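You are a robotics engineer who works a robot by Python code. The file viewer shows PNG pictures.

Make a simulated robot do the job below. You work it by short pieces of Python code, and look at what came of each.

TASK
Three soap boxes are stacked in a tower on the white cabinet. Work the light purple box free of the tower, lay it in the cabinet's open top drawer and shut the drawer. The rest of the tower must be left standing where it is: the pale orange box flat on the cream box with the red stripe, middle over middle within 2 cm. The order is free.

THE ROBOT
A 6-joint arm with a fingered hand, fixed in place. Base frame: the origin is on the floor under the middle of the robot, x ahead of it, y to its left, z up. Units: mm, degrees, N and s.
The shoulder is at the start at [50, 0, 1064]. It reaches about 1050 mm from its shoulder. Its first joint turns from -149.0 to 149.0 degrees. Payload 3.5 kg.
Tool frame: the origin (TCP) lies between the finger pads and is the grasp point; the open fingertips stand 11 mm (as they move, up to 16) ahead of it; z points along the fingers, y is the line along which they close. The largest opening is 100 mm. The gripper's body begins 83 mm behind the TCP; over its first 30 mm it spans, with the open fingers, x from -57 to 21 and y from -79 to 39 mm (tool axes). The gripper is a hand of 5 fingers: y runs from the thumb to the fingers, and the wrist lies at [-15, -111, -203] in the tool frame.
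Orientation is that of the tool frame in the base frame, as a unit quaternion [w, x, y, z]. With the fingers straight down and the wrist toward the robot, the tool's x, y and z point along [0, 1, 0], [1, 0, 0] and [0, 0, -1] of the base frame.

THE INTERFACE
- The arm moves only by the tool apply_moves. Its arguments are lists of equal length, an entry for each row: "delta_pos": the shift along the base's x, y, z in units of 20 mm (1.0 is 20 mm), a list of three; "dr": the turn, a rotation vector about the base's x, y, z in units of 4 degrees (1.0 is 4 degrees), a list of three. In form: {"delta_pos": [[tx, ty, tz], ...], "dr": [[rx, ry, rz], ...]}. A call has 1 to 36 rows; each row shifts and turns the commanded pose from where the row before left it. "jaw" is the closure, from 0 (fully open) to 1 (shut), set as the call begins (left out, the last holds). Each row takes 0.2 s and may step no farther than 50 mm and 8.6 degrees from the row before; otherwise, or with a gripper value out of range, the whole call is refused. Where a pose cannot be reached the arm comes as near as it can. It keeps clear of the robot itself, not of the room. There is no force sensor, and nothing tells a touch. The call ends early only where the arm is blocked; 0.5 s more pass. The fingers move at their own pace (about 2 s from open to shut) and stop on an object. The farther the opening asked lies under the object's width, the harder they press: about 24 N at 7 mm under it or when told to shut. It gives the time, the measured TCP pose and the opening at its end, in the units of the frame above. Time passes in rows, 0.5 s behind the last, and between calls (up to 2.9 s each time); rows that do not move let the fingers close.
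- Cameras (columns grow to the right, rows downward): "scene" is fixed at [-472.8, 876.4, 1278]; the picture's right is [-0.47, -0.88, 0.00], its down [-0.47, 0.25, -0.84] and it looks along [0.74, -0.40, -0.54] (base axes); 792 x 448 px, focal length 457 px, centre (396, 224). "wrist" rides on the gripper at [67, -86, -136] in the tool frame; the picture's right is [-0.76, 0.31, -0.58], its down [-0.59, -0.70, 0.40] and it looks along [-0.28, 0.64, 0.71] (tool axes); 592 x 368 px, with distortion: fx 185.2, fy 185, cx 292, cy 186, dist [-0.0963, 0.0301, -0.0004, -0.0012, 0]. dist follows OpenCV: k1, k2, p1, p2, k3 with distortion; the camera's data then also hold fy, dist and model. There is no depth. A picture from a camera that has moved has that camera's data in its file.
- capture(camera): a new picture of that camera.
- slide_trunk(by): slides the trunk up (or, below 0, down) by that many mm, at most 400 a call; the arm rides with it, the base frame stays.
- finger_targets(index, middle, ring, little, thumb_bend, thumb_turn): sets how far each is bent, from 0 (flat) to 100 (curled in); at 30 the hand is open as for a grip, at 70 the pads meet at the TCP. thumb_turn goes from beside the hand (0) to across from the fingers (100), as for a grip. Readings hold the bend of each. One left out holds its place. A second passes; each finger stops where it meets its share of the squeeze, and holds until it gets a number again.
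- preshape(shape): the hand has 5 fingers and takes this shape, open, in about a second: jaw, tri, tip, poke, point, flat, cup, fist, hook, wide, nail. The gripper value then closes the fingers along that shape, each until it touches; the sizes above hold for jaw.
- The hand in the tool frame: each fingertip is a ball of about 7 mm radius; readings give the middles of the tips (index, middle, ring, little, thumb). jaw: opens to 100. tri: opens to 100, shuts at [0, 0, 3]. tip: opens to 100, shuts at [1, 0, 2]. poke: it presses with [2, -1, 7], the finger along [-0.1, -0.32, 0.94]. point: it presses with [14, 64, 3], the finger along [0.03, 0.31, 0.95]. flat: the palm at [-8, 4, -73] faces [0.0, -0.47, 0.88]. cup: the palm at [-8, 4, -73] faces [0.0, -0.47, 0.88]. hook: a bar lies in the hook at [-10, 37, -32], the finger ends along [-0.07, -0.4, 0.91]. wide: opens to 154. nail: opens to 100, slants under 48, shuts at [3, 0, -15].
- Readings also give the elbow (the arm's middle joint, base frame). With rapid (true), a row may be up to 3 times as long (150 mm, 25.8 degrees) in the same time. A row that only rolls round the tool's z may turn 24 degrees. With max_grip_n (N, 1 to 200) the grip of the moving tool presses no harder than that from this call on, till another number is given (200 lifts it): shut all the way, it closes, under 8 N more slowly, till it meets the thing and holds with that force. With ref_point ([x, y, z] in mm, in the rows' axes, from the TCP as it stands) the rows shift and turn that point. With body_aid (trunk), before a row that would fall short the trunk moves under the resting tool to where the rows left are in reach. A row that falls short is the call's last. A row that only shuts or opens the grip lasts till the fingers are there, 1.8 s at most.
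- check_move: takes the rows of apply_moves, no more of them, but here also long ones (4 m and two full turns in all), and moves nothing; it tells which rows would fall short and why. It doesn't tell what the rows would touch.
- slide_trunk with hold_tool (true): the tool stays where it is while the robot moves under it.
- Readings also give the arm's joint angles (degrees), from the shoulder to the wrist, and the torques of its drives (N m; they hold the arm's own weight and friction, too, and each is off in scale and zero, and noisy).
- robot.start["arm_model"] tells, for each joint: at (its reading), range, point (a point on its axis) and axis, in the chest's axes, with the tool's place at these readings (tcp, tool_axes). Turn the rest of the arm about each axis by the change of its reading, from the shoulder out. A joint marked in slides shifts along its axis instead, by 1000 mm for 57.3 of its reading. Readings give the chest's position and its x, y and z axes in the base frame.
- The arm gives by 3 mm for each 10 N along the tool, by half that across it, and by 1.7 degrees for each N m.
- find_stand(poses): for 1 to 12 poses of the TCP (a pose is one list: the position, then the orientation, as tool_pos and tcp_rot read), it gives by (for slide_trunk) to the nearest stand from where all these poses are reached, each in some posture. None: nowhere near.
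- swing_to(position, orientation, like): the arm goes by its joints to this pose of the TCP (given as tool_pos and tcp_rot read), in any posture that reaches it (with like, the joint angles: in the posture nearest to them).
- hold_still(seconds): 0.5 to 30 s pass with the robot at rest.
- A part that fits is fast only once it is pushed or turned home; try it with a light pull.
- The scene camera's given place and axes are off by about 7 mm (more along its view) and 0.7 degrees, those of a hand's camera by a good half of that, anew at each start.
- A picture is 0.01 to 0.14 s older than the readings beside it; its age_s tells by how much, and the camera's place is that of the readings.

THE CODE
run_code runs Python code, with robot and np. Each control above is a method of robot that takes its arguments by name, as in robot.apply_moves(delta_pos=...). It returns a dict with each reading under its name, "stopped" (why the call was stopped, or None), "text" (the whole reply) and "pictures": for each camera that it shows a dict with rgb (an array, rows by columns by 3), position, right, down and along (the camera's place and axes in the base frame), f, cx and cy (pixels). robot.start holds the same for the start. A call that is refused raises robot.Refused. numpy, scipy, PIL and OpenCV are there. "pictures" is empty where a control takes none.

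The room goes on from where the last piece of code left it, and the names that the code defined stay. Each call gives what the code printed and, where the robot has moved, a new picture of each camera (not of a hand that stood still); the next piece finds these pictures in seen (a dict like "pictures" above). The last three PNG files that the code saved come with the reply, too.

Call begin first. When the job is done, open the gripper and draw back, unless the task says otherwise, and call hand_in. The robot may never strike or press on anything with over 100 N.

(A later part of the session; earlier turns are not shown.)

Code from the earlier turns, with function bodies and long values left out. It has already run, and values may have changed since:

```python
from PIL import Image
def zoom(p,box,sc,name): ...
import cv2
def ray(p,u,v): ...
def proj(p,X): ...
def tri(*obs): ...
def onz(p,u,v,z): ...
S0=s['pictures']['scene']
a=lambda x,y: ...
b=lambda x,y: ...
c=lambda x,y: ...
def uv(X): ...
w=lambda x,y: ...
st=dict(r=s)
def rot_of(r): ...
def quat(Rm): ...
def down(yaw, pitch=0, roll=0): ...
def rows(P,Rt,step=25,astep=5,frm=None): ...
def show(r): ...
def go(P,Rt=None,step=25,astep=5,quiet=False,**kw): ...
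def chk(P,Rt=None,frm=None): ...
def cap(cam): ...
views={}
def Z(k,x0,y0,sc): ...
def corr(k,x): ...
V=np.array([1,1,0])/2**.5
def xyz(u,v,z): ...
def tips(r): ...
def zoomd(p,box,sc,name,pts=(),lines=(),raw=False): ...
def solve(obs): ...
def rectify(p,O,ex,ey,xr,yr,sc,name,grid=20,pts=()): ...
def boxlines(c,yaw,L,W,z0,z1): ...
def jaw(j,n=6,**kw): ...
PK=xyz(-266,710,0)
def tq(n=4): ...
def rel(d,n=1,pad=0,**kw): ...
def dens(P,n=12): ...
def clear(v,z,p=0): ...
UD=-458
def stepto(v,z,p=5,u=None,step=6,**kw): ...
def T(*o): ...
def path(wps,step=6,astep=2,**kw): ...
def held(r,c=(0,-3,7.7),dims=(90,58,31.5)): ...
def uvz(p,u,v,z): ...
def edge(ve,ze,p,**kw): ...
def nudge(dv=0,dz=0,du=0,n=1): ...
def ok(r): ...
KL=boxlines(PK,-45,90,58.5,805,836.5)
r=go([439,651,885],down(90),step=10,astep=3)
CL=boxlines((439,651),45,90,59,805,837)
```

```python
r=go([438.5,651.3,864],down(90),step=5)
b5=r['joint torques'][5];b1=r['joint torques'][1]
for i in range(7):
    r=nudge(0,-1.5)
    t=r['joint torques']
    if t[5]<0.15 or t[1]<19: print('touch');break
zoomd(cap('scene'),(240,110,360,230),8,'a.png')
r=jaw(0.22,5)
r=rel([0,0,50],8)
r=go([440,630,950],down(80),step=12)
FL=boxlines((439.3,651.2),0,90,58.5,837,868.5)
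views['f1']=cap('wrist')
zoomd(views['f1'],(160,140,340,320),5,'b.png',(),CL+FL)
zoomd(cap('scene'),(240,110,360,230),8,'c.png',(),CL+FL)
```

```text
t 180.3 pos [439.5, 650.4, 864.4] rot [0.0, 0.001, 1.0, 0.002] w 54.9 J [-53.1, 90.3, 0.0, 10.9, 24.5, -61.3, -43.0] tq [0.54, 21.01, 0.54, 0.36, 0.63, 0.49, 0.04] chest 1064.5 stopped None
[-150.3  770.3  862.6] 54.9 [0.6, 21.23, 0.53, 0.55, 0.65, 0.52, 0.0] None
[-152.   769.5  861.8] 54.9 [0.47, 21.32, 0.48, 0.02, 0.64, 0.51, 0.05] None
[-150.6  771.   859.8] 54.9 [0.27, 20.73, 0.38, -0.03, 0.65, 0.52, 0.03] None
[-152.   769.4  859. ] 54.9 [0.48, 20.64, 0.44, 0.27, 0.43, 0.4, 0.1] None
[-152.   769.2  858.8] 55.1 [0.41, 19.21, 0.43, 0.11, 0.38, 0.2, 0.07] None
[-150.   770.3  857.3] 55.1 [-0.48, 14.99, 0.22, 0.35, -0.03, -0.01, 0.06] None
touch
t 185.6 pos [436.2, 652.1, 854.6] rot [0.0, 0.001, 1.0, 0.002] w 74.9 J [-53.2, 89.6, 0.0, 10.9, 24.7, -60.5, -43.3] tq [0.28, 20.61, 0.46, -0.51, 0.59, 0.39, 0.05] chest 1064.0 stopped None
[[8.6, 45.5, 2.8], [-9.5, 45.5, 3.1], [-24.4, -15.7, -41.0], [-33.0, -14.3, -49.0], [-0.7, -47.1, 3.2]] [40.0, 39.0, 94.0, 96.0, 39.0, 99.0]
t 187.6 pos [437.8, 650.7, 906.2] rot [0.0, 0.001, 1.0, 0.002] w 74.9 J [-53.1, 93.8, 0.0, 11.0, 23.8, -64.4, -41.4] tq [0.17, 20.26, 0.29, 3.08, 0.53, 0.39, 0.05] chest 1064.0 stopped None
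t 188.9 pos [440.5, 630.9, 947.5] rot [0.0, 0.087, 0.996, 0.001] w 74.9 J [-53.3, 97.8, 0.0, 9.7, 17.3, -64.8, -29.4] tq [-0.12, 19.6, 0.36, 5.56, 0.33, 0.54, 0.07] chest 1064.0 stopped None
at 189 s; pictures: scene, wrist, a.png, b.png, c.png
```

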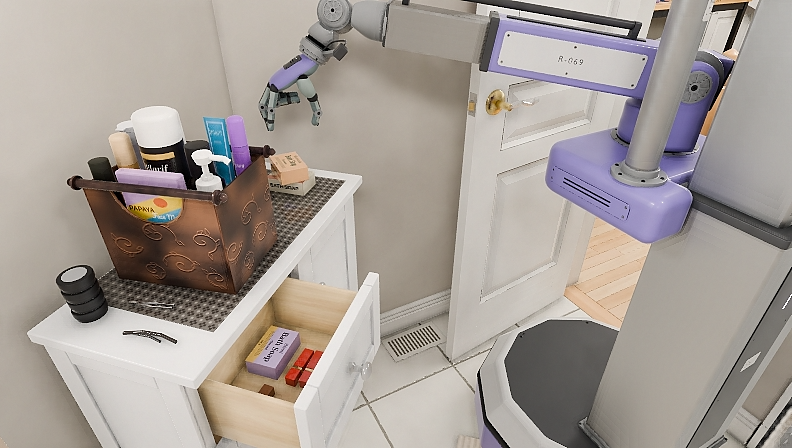

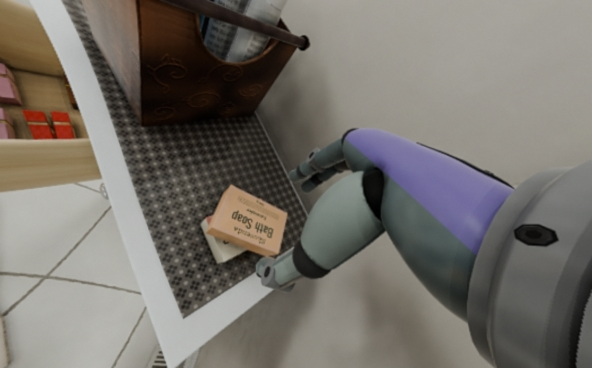

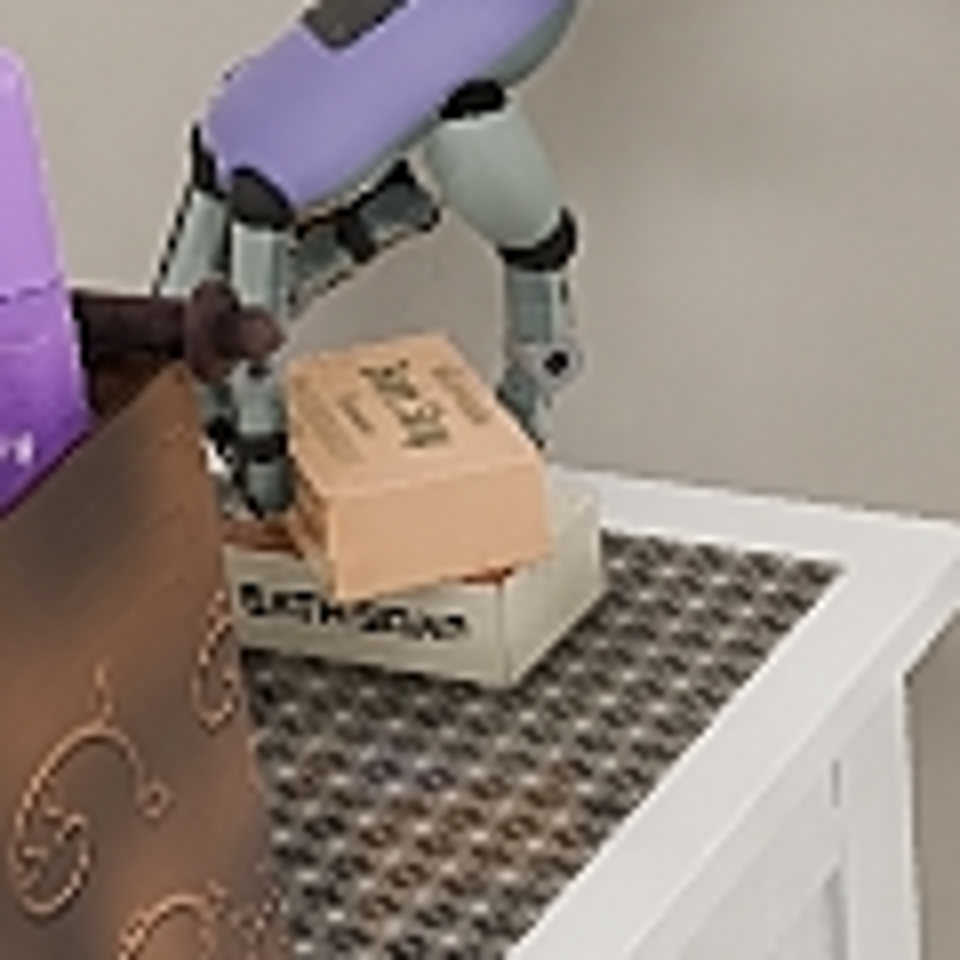

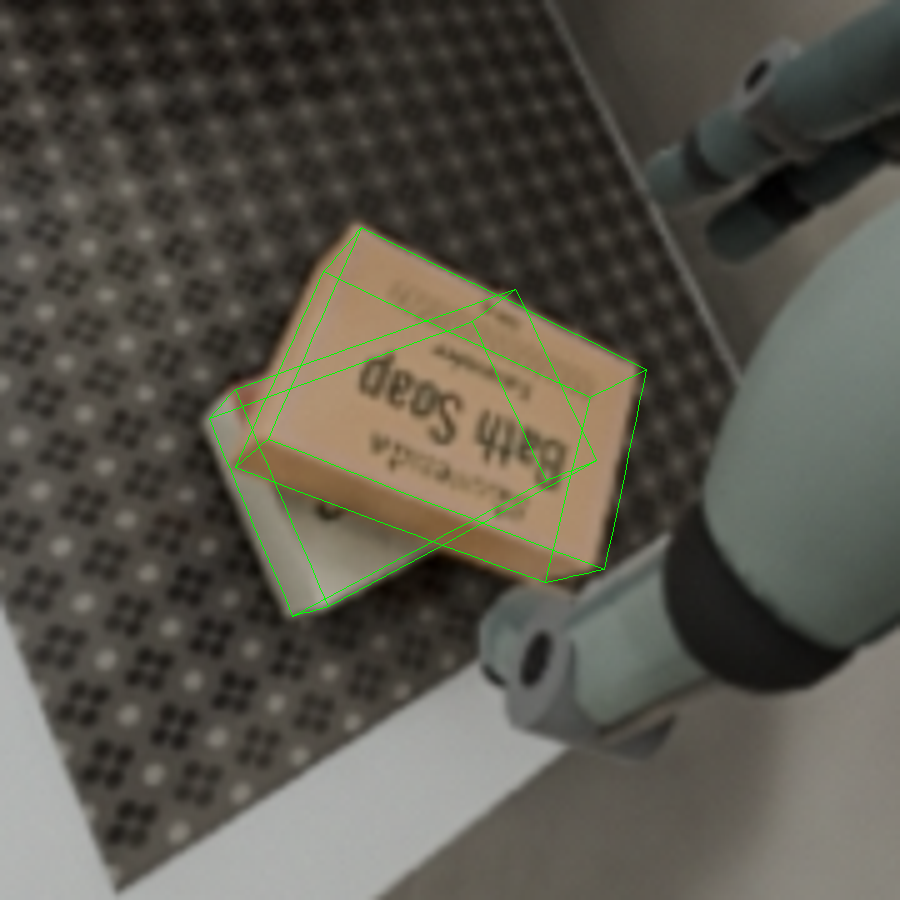

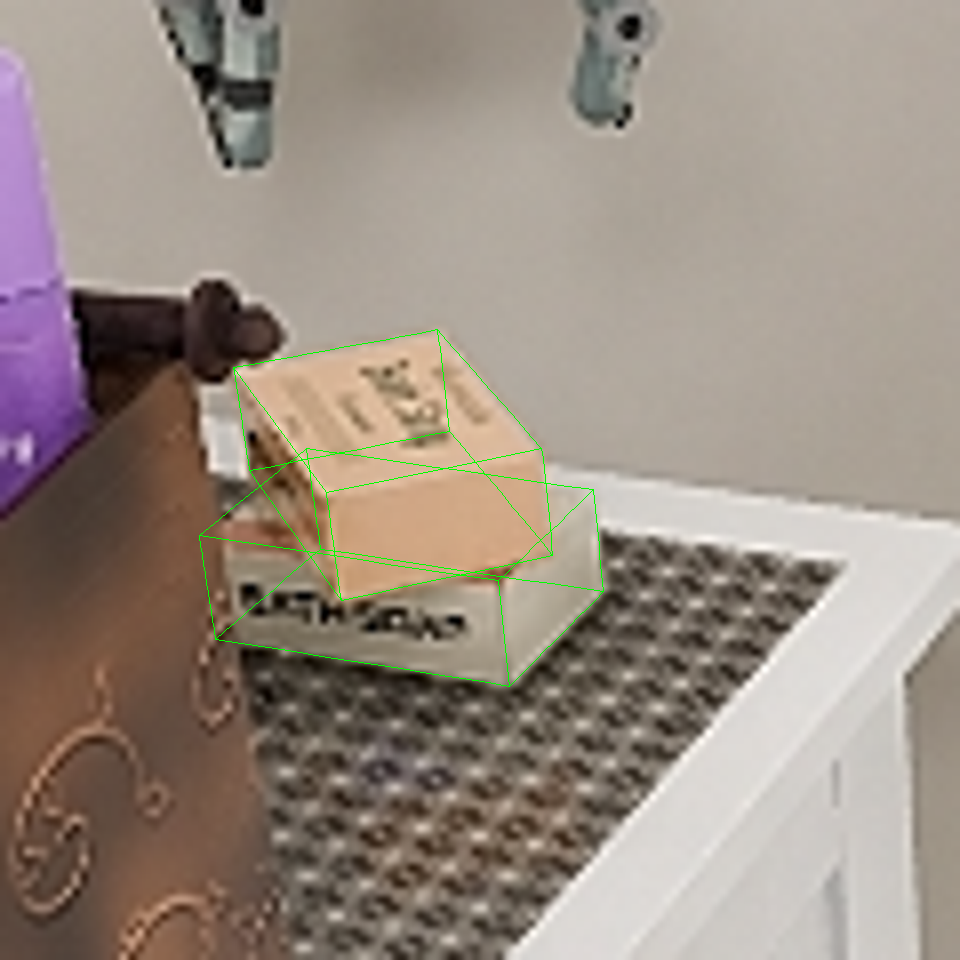

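```python
UP=-440
W=[([350,560,960],down(65)),(xyz(-340,480,900),down(45,10)),(xyz(UP,410,800),down(45,35)),(xyz(UP,420,680),down(45,50)),(xyz(UP,645,680),down(45,50))]
frm=(np.array(st['r']['tool_pos']),rot_of(st['r']));DP=[];DR=[]
for P,Rt in W:
    dp,dr=rows(P,Rt,45,8,frm);DP+=dp;DR+=dr;frm=(np.array(P,float),Rt)
print(len(DP),robot.check_move(delta_pos=DP,dr=DR)['text'])
```

```text
22 would fall short: row 6, 7, 8, 9, 10, 11, 12, 13, 14, 15, 16 (row 6: joint 3 at its end (1 is at the shoulder); short by 22.0 mm and 2.0 degrees; another posture of the arm reaches the last pose; with body_aid the robot looks for a place from which the rows are in reach)
fingertips at the last pose, as now bent (base frame): [[160.0, 796.0, 714.0], [174.0, 784.0, 714.0], [131.0, 720.0, 695.0], [134.0, 710.0, 701.0], [125.0, 746.0, 644.0]]
at 189 s; pictures: scene, wrist
```

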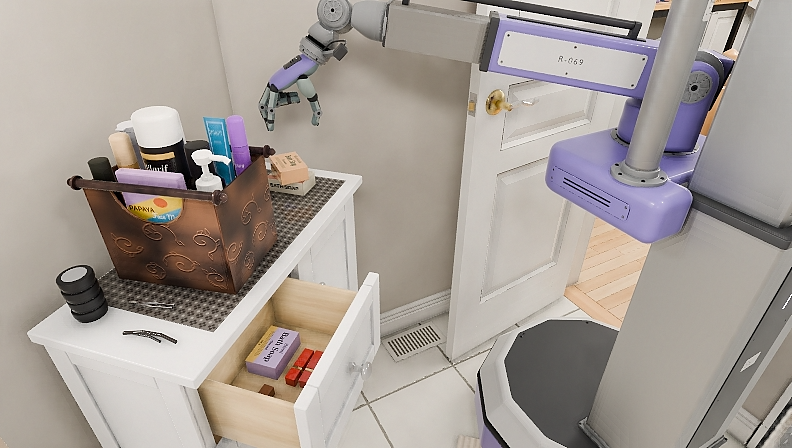

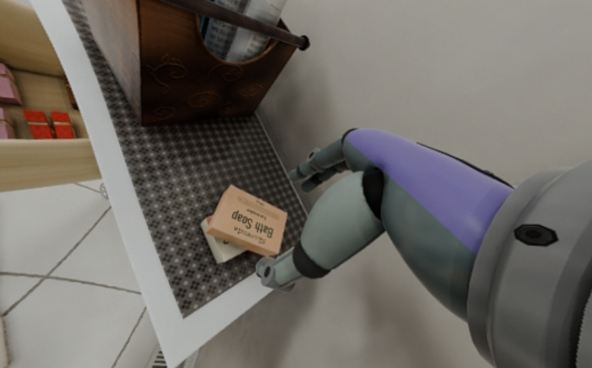

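```python
def chkpath(W):
    frm=(np.array(st['r']['tool_pos']),rot_of(st['r']));DP=[];DR=[];ns=[]
    for P,Rt in W:
        dp,dr=rows(P,Rt,45,8,frm);DP+=dp;DR+=dr;frm=(np.array(P,float),Rt);ns.append(len(DP))
    print(ns,robot.check_move(delta_pos=DP,dr=DR)['text'].split('\n')[0])
for UP,p in ((-440,50),(-440,40),(-560,50)):
    W=[([350,580,960],down(65)),(xyz(-340,550,900),down(45,0)),(xyz(UP,500,880),down(45,10)),(xyz(UP,420,800),down(45,25)),(xyz(UP,420,680),down(45,p)),(xyz(UP,645,680),down(45,p))]
    chkpath(W)
```

```text
[3, 8, 11, 14, 18, 24] every row is in reach
[3, 8, 11, 14, 17, 23] every row is in reach
[3, 8, 14, 17, 21, 27] every row is in reach
at 189 s; pictures: scene, wrist
```

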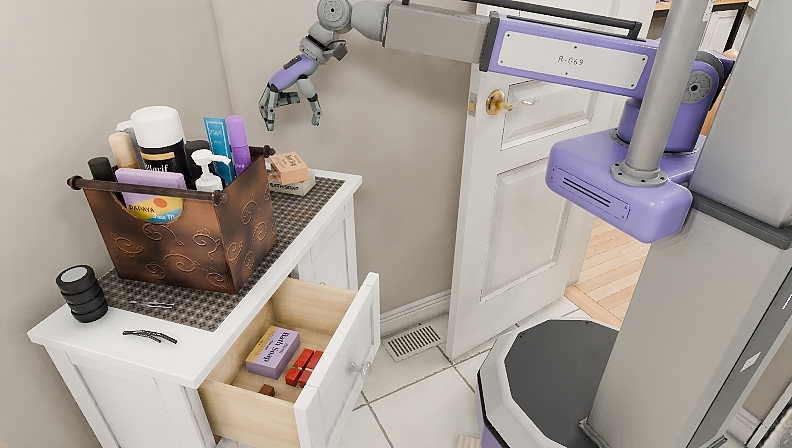

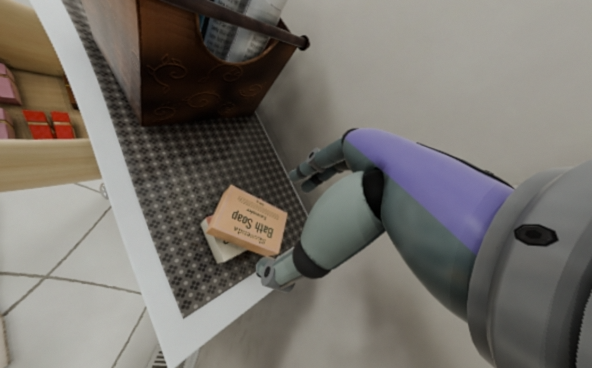

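```python
UP=-440
r=robot.preshape(shape='jaw');st['r']=r
r=path([([350,580,960],down(65)),(xyz(-340,550,900),down(45,0)),(xyz(UP,500,880),down(45,10))],step=20,astep=4,jaw=0.4,max_grip_n=200)
r=path([(xyz(UP,420,800),down(45,25)),(xyz(UP,420,680),down(45,45))],step=14,astep=3)
r=go(xyz(UP,445,680),down(45,45),step=8)
print([uv(t) for t in tips(r)])
zoomd(cap('scene'),(270,230,560,448),4,'a.png',tips(r))
```

```text
t 194.9 pos [40.9, 664.1, 881.7] rot [0.037, 0.384, 0.919, 0.078] w 60.7 J [-100.4, 90.0, 0.0, 4.6, -41.5, -65.8, 64.9] tq [-0.25, 17.04, 0.59, -0.09, -0.85, 0.36, 0.15] chest 1063.2 stopped None
t 199.1 pos [-14.4, 607.6, 680.2] rot [0.145, 0.349, 0.856, 0.352] w 60.7 J [-115.4, 56.8, 0.0, 5.7, -94.2, -68.5, 122.5] tq [0.76, 15.53, 0.42, -19.42, -1.09, -0.54, -0.01] chest 1063.2 stopped None
t 200.2 pos [2.9, 626.2, 679.0] rot [0.147, 0.352, 0.854, 0.353] w 60.7 J [-112.7, 57.2, 0.0, 6.3, -95.5, -66.9, 122.3] tq [0.82, 16.02, 0.41, -19.62, -1.25, -0.57, 0.05] chest 1063.2 stopped None
[array([-446.,  473.,  702.]), array([-430.,  474.,  703.]), array([-414.,  472.,  705.]), array([-398.,  462.,  716.]), array([-441.,  420.,  650.])]
at 200 s; pictures: scene, wrist, a.png
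```

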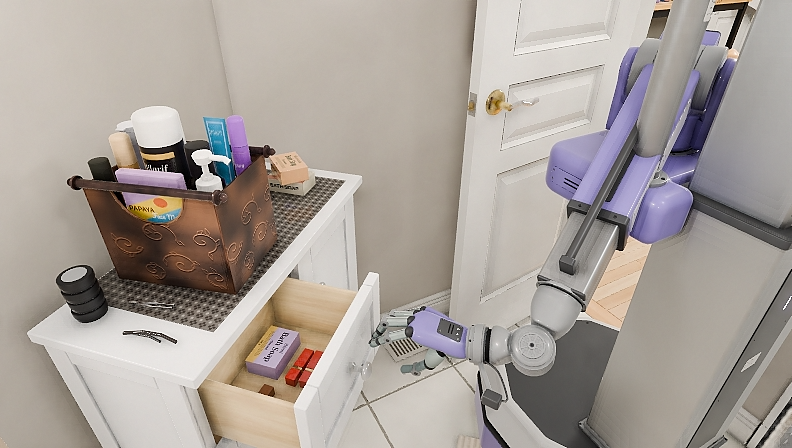

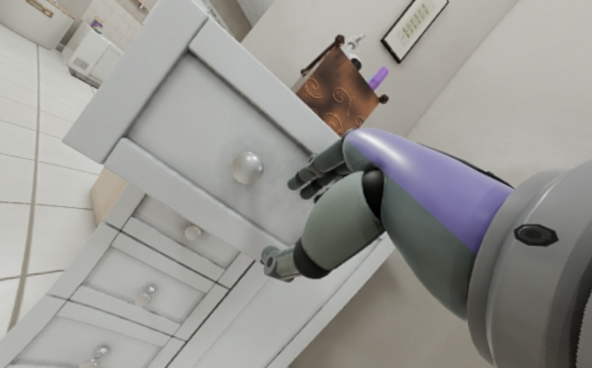

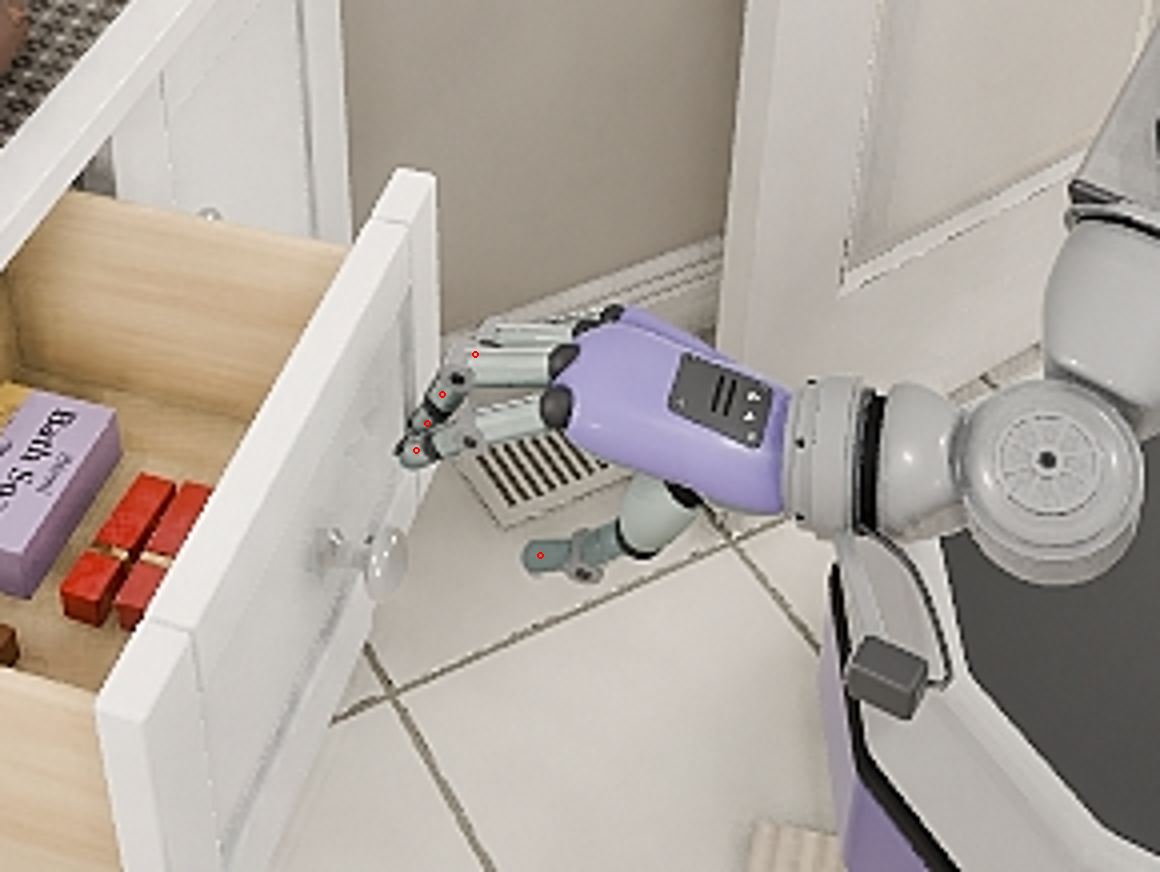

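```python
r=nudge(15,0,n=3)
for i in range(5):
    r=nudge(6,0,n=2);print('   ',r['fingertips'][:3])
    if abs(r['joint torques'][0])>14: break
zoomd(cap('scene'),(180,230,470,448),4,'a.png',tips(r))
```

```text
[-439.9  458.6  680.5] 60.0 [4.09, 15.82, 0.32, -15.21, -1.15, -0.53, 0.08] None
[-440.5  464.4  678.9] 60.4 [3.28, 17.67, 0.44, -14.79, -1.77, -0.63, 0.15] None
    [[6.0, 35.6, 3.8], [-11.2, 36.8, 2.9], [-27.0, 37.7, 1.0]]
[-440.3  473.1  680.7] 60.1 [4.35, 17.88, 0.32, -15.98, -1.62, -0.88, 0.1] None
    [[5.8, 36.8, 4.0], [-11.5, 37.2, 3.7], [-27.0, 37.7, 1.0]]
[-439.4  477.6  680. ] 60.4 [5.66, 18.4, 0.27, -16.96, -1.6, -0.97, 0.15] None
    [[5.8, 36.8, 4.0], [-11.5, 37.2, 3.7], [-27.0, 37.7, 1.0]]
[-439.6  483.6  679.9] 60.7 [4.81, 17.63, 0.3, -17.15, -1.51, -0.95, 0.15] None
    [[5.8, 36.8, 4.0], [-10.0, 38.2, 3.4], [-27.0, 37.7, 1.0]]
[-440.1  488.6  678.5] 60.6 [6.01, 17.6, 0.28, -16.26, -1.31, -0.91, 0.04] None
    [[5.8, 36.8, 4.0], [-11.0, 37.5, 3.8], [-27.0, 37.7, 1.0]]
at 206 s; pictures: scene, wrist, a.png
```

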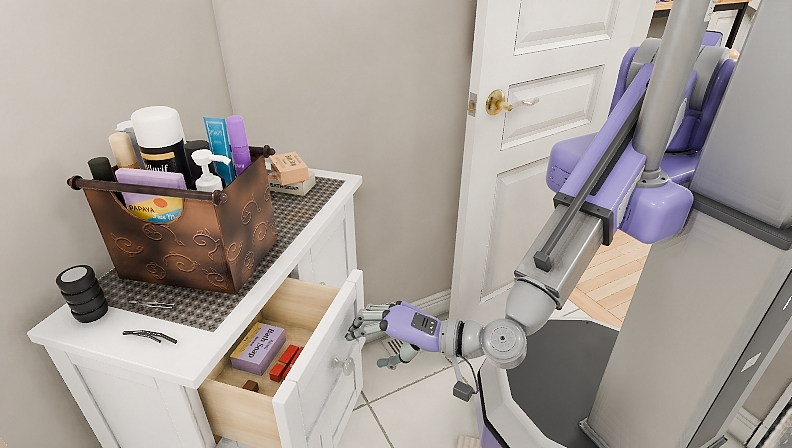

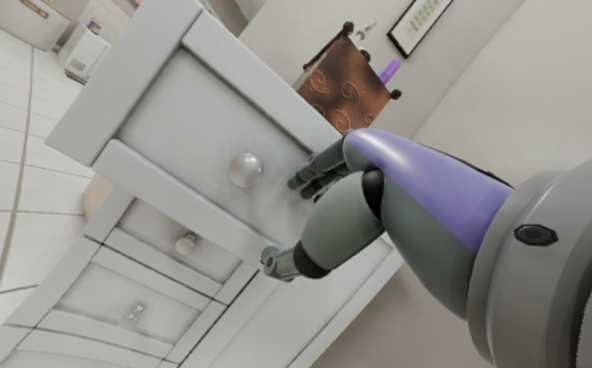

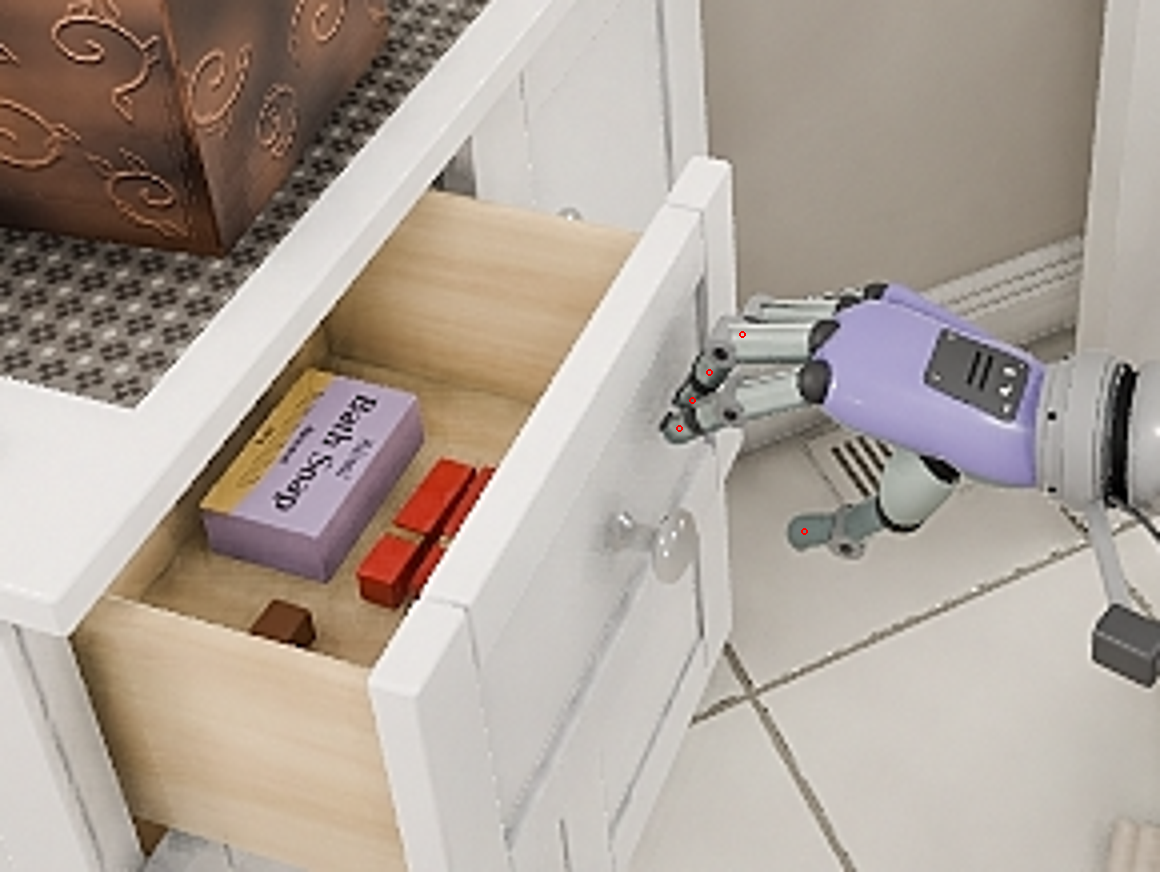

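```python
for i in range(2):
    r=nudge(45,0,n=9)
    if abs(r['joint torques'][0])>12: break
r=nudge(18,0,n=5)
zoomd(cap('scene'),(160,230,400,448),4.5,'a.png',tips(r))
zoomd(cap('wrist'),(0,0,400,368),3,'b.png')
```

```text
[-440.5  532.7  680.5] 59.0 [4.78, 18.06, 0.34, -15.45, -1.24, -0.83, 0.1] None
[-440.3  577.9  679.7] 58.0 [5.02, 18.64, 0.51, -13.59, -1.12, -0.79, 0.16] None
[-440.3  596.9  678. ] 60.0 [4.68, 18.51, 0.38, -13.3, -1.13, -0.76, 0.13] None
at 211 s; pictures: scene, wrist, a.png, b.png
```

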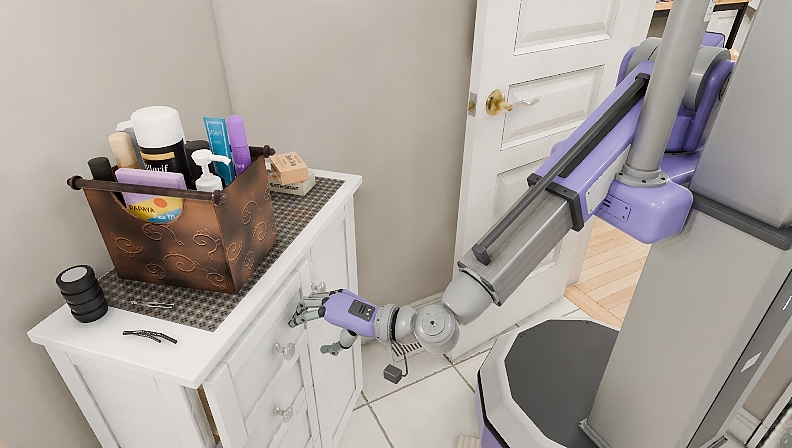

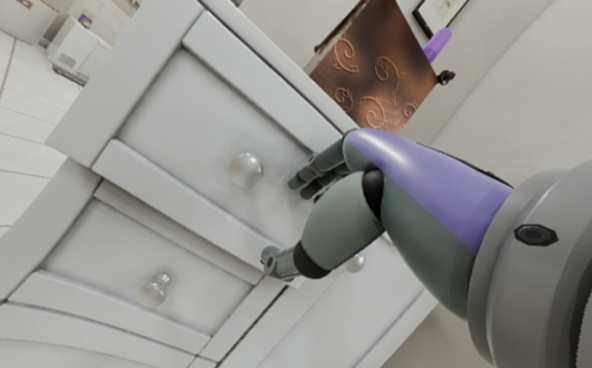

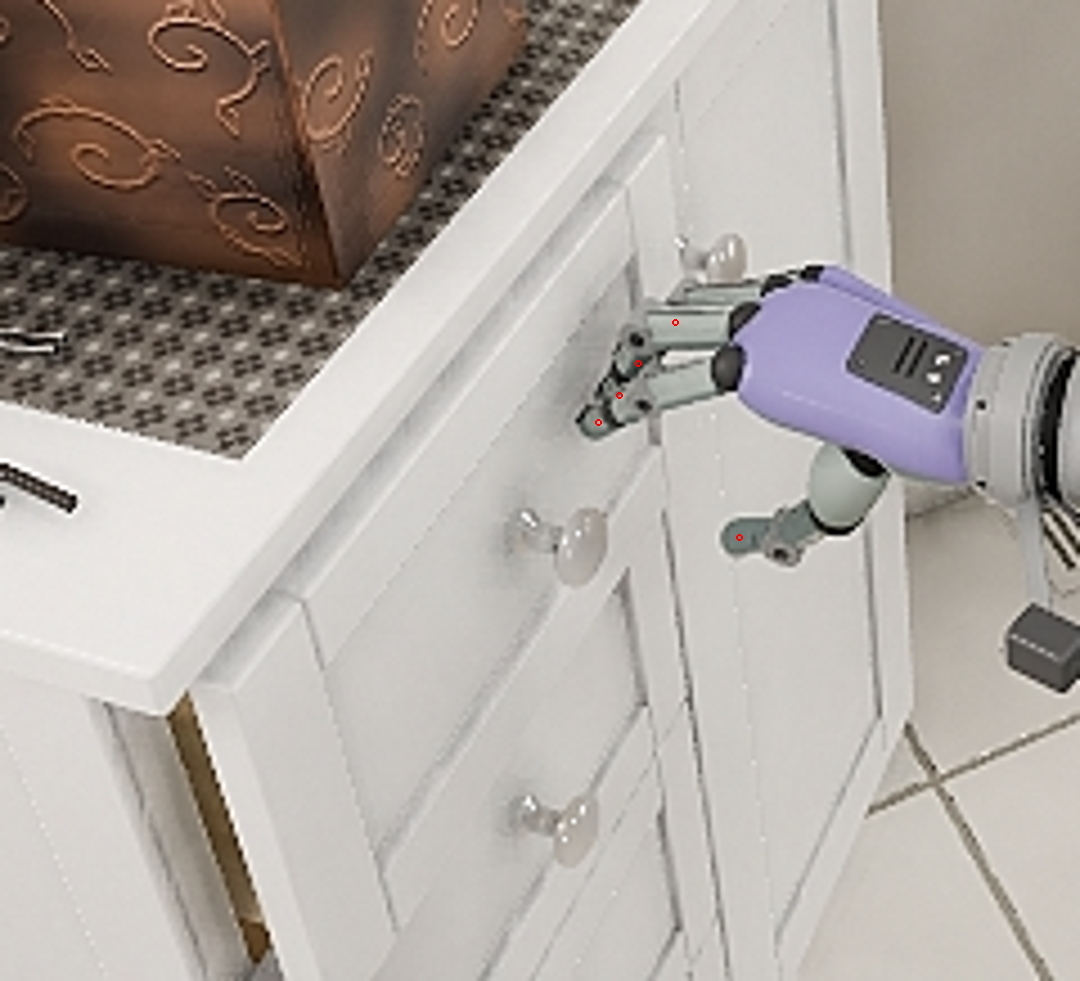

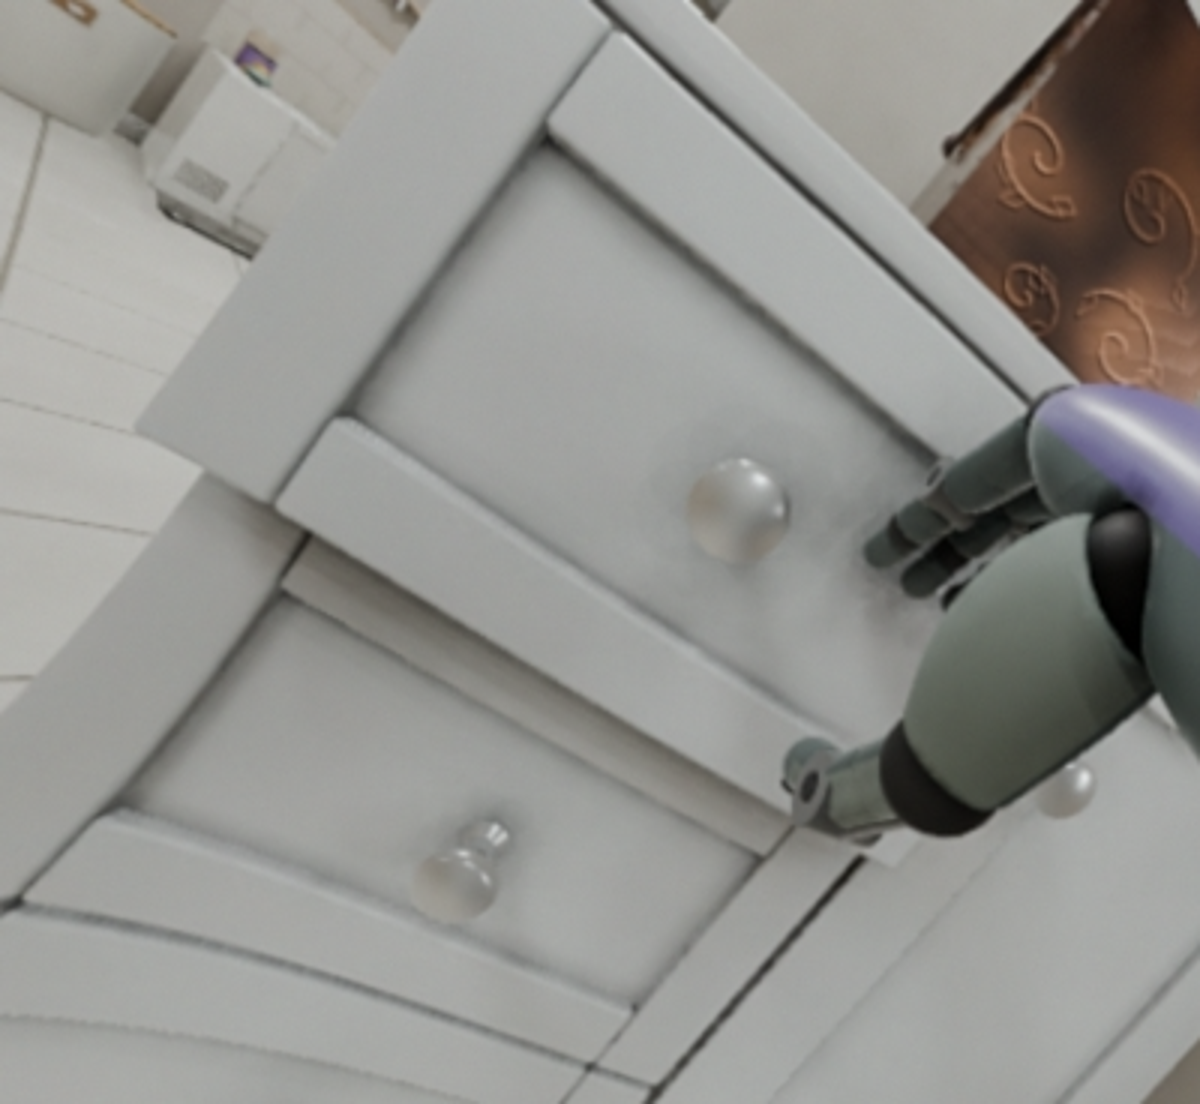

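```python
r=nudge(10,0,n=3)
for i in range(14):
    r=nudge(2.5,0)
    if r['joint torques'][0]>9: print('stop felt');break
print(r['fingertips'])
zoomd(cap('scene'),(160,230,400,448),4.5,'a.png')
zoomd(cap('wrist'),(0,0,400,368),3,'b.png')
```

```text
[-440.2  605.   681.1] 61.7 [3.62, 20.8, 0.3, -12.38, -1.35, -0.64, 0.13] None
[-439.7  607.7  681. ] 62.0 [5.12, 19.14, 0.32, -12.47, -1.22, -0.76, 0.14] None
[-440.7  610.9  680.2] 58.3 [3.7, 20.67, 0.65, -12.93, -1.26, -0.77, 0.08] None
[-441.9  613.   680.2] 58.1 [4.5, 20.91, 0.51, -12.15, -1.41, -0.67, 0.11] None
[-440.2  615.2  678.9] 61.9 [4.75, 19.94, 0.31, -13.24, -1.32, -0.77, 0.17] None
[-440.3  617.7  679.8] 61.9 [5.46, 20.53, 0.38, -12.56, -1.23, -0.85, 0.08] None
[-439.   619.4  680.4] 58.1 [5.08, 19.38, 0.39, -12.03, -1.21, -0.69, 0.17] None
[-439.8  622.1  679.4] 59.8 [5.53, 19.38, 0.44, -11.06, -1.14, -0.81, 0.15] None
[-440.4  624.5  681.2] 59.7 [8.83, 19.39, 0.63, -5.98, -0.98, -0.78, 0.1] None
[-440.7  624.9  681.6] 60.2 [11.52, 21.21, 0.17, -1.08, -0.94, -0.84, 0.06] None
stop felt
[[5.2, 33.9, 3.7], [-10.5, 36.5, 3.8], [-27.0, 37.7, 1.0], [-43.0, 38.6, -14.0], [0.1, -38.4, 2.7]]
at 218 s; pictures: scene, wrist, a.png, b.png
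```

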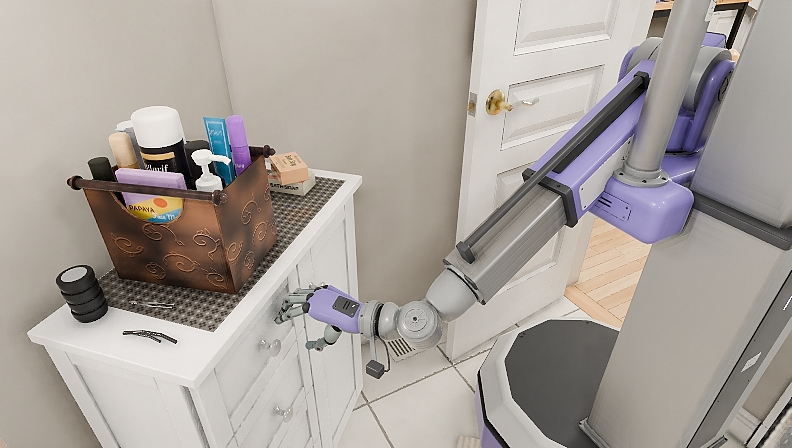

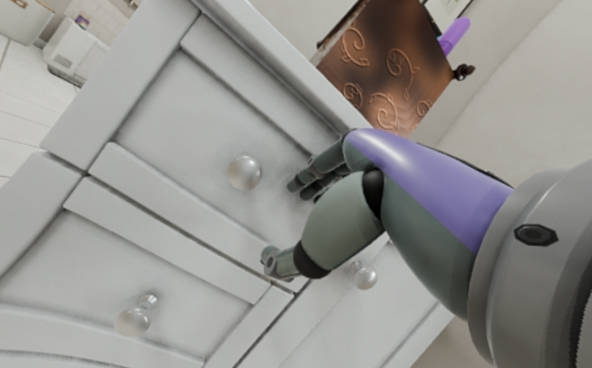

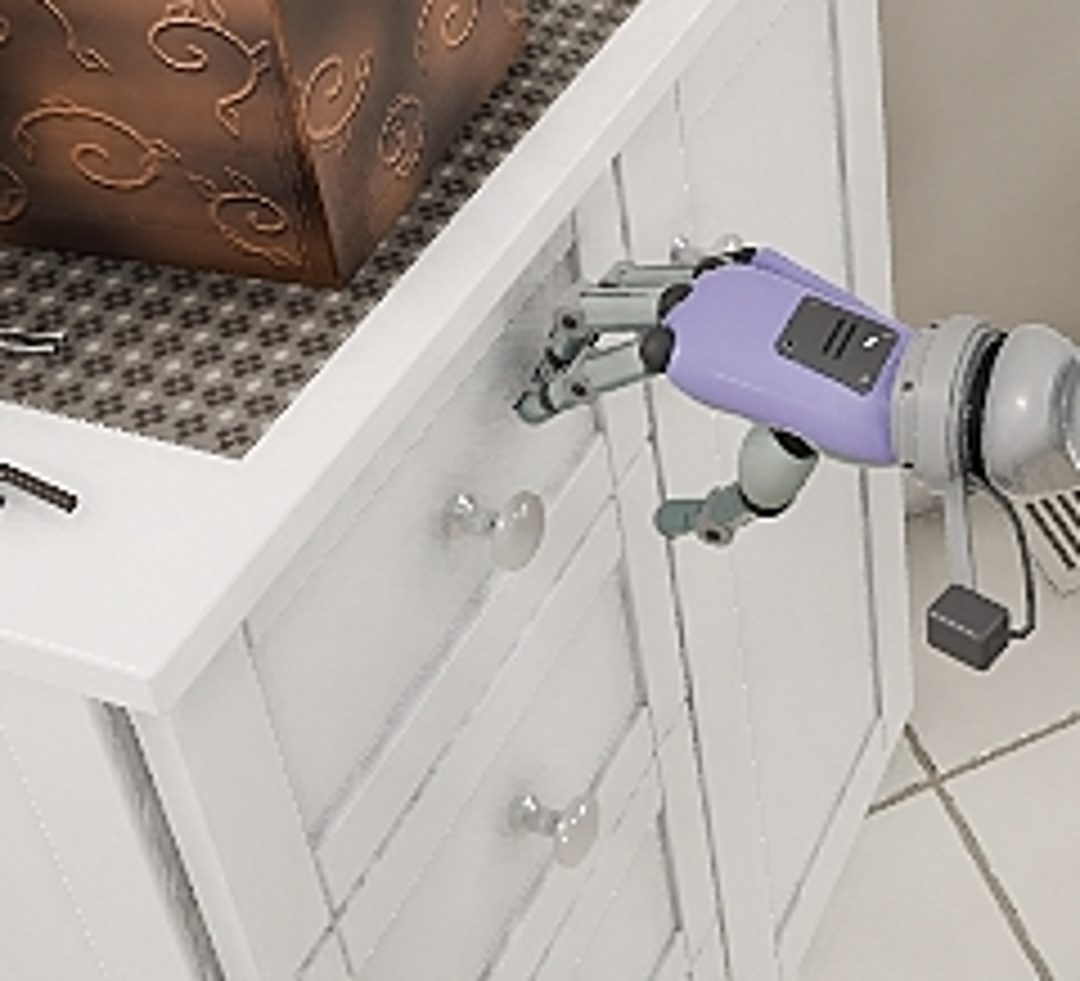

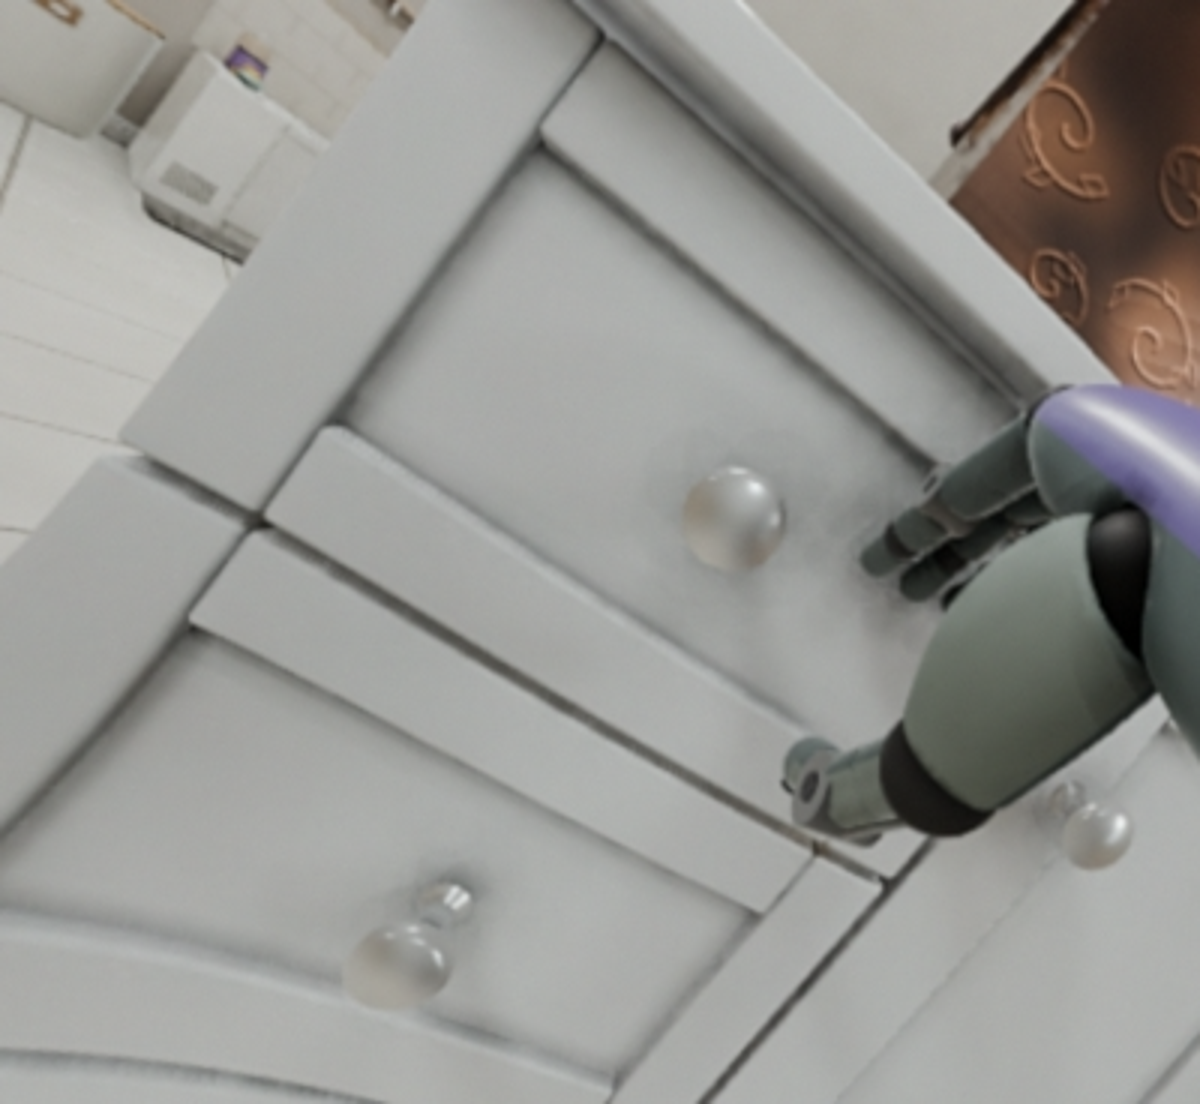

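```python
r=nudge(-20,0,n=4)
r=go(xyz(UP,500,700),down(45,40),step=15)
r=path([(xyz(UP,480,820),down(45,20)),(xyz(UP,500,930),down(45,0))],step=15,astep=3,jaw=0.0)
r=robot.hold_still(seconds=3);st['r']=r;show(r)
sf=cap('scene')
A=np.asarray(S0['rgb']).astype(np.uint8);B=np.asarray(sf['rgb']).astype(np.uint8)
im=np.concatenate([A[90:448,0:400],B[90:448,0:400]],1)
Image.fromarray(im).resize((1600,716),Image.BICUBIC).save('a.png')
d=np.abs(cv2.GaussianBlur(A,(3,3),0).astype(int)-cv2.GaussianBlur(B,(3,3),0).astype(int)).max(2)
Image.fromarray(np.clip(d*3,0,255).astype(np.uint8)).resize((1188,672)).save('b.png')
zoomd(sf,(160,230,400,448),4.5,'c.png')
```

```text
[-439.6  611.   679.6] 62.6 [1.16, 17.63, 0.4, -17.49, -1.05, -0.54, 0.14] None
t 221.8 pos [42.5, 664.5, 699.2] rot [0.13, 0.361, 0.868, 0.314] w 63.1 J [-106.6, 61.8, 0.0, 6.4, -91.2, -58.9, 115.4] tq [1.14, 16.92, 0.48, -16.53, -1.05, -0.46, 0.0] chest 1063.1 stopped None
t 225.5 pos [40.9, 665.6, 930.9] rot [-0.001, 0.382, 0.924, 0.001] w 100.0 J [-97.5, 97.0, 0.0, 5.9, -29.8, -74.4, 55.0] tq [-0.02, 17.73, 0.35, 4.41, -0.84, 0.32, 0.07] chest 1063.1 stopped None
t 228.5 pos [40.9, 665.6, 930.5] rot [0.0, 0.383, 0.924, 0.002] w 100.0 J [-97.6, 96.9, 0.0, 5.9, -29.9, -74.3, 55.1] tq [0.68, 17.9, 0.44, 4.32, -0.75, 0.35, 0.04] chest 1063.1 stopped None
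at 229 s; pictures: scene, wrist, a.png, b.png, c.png
```

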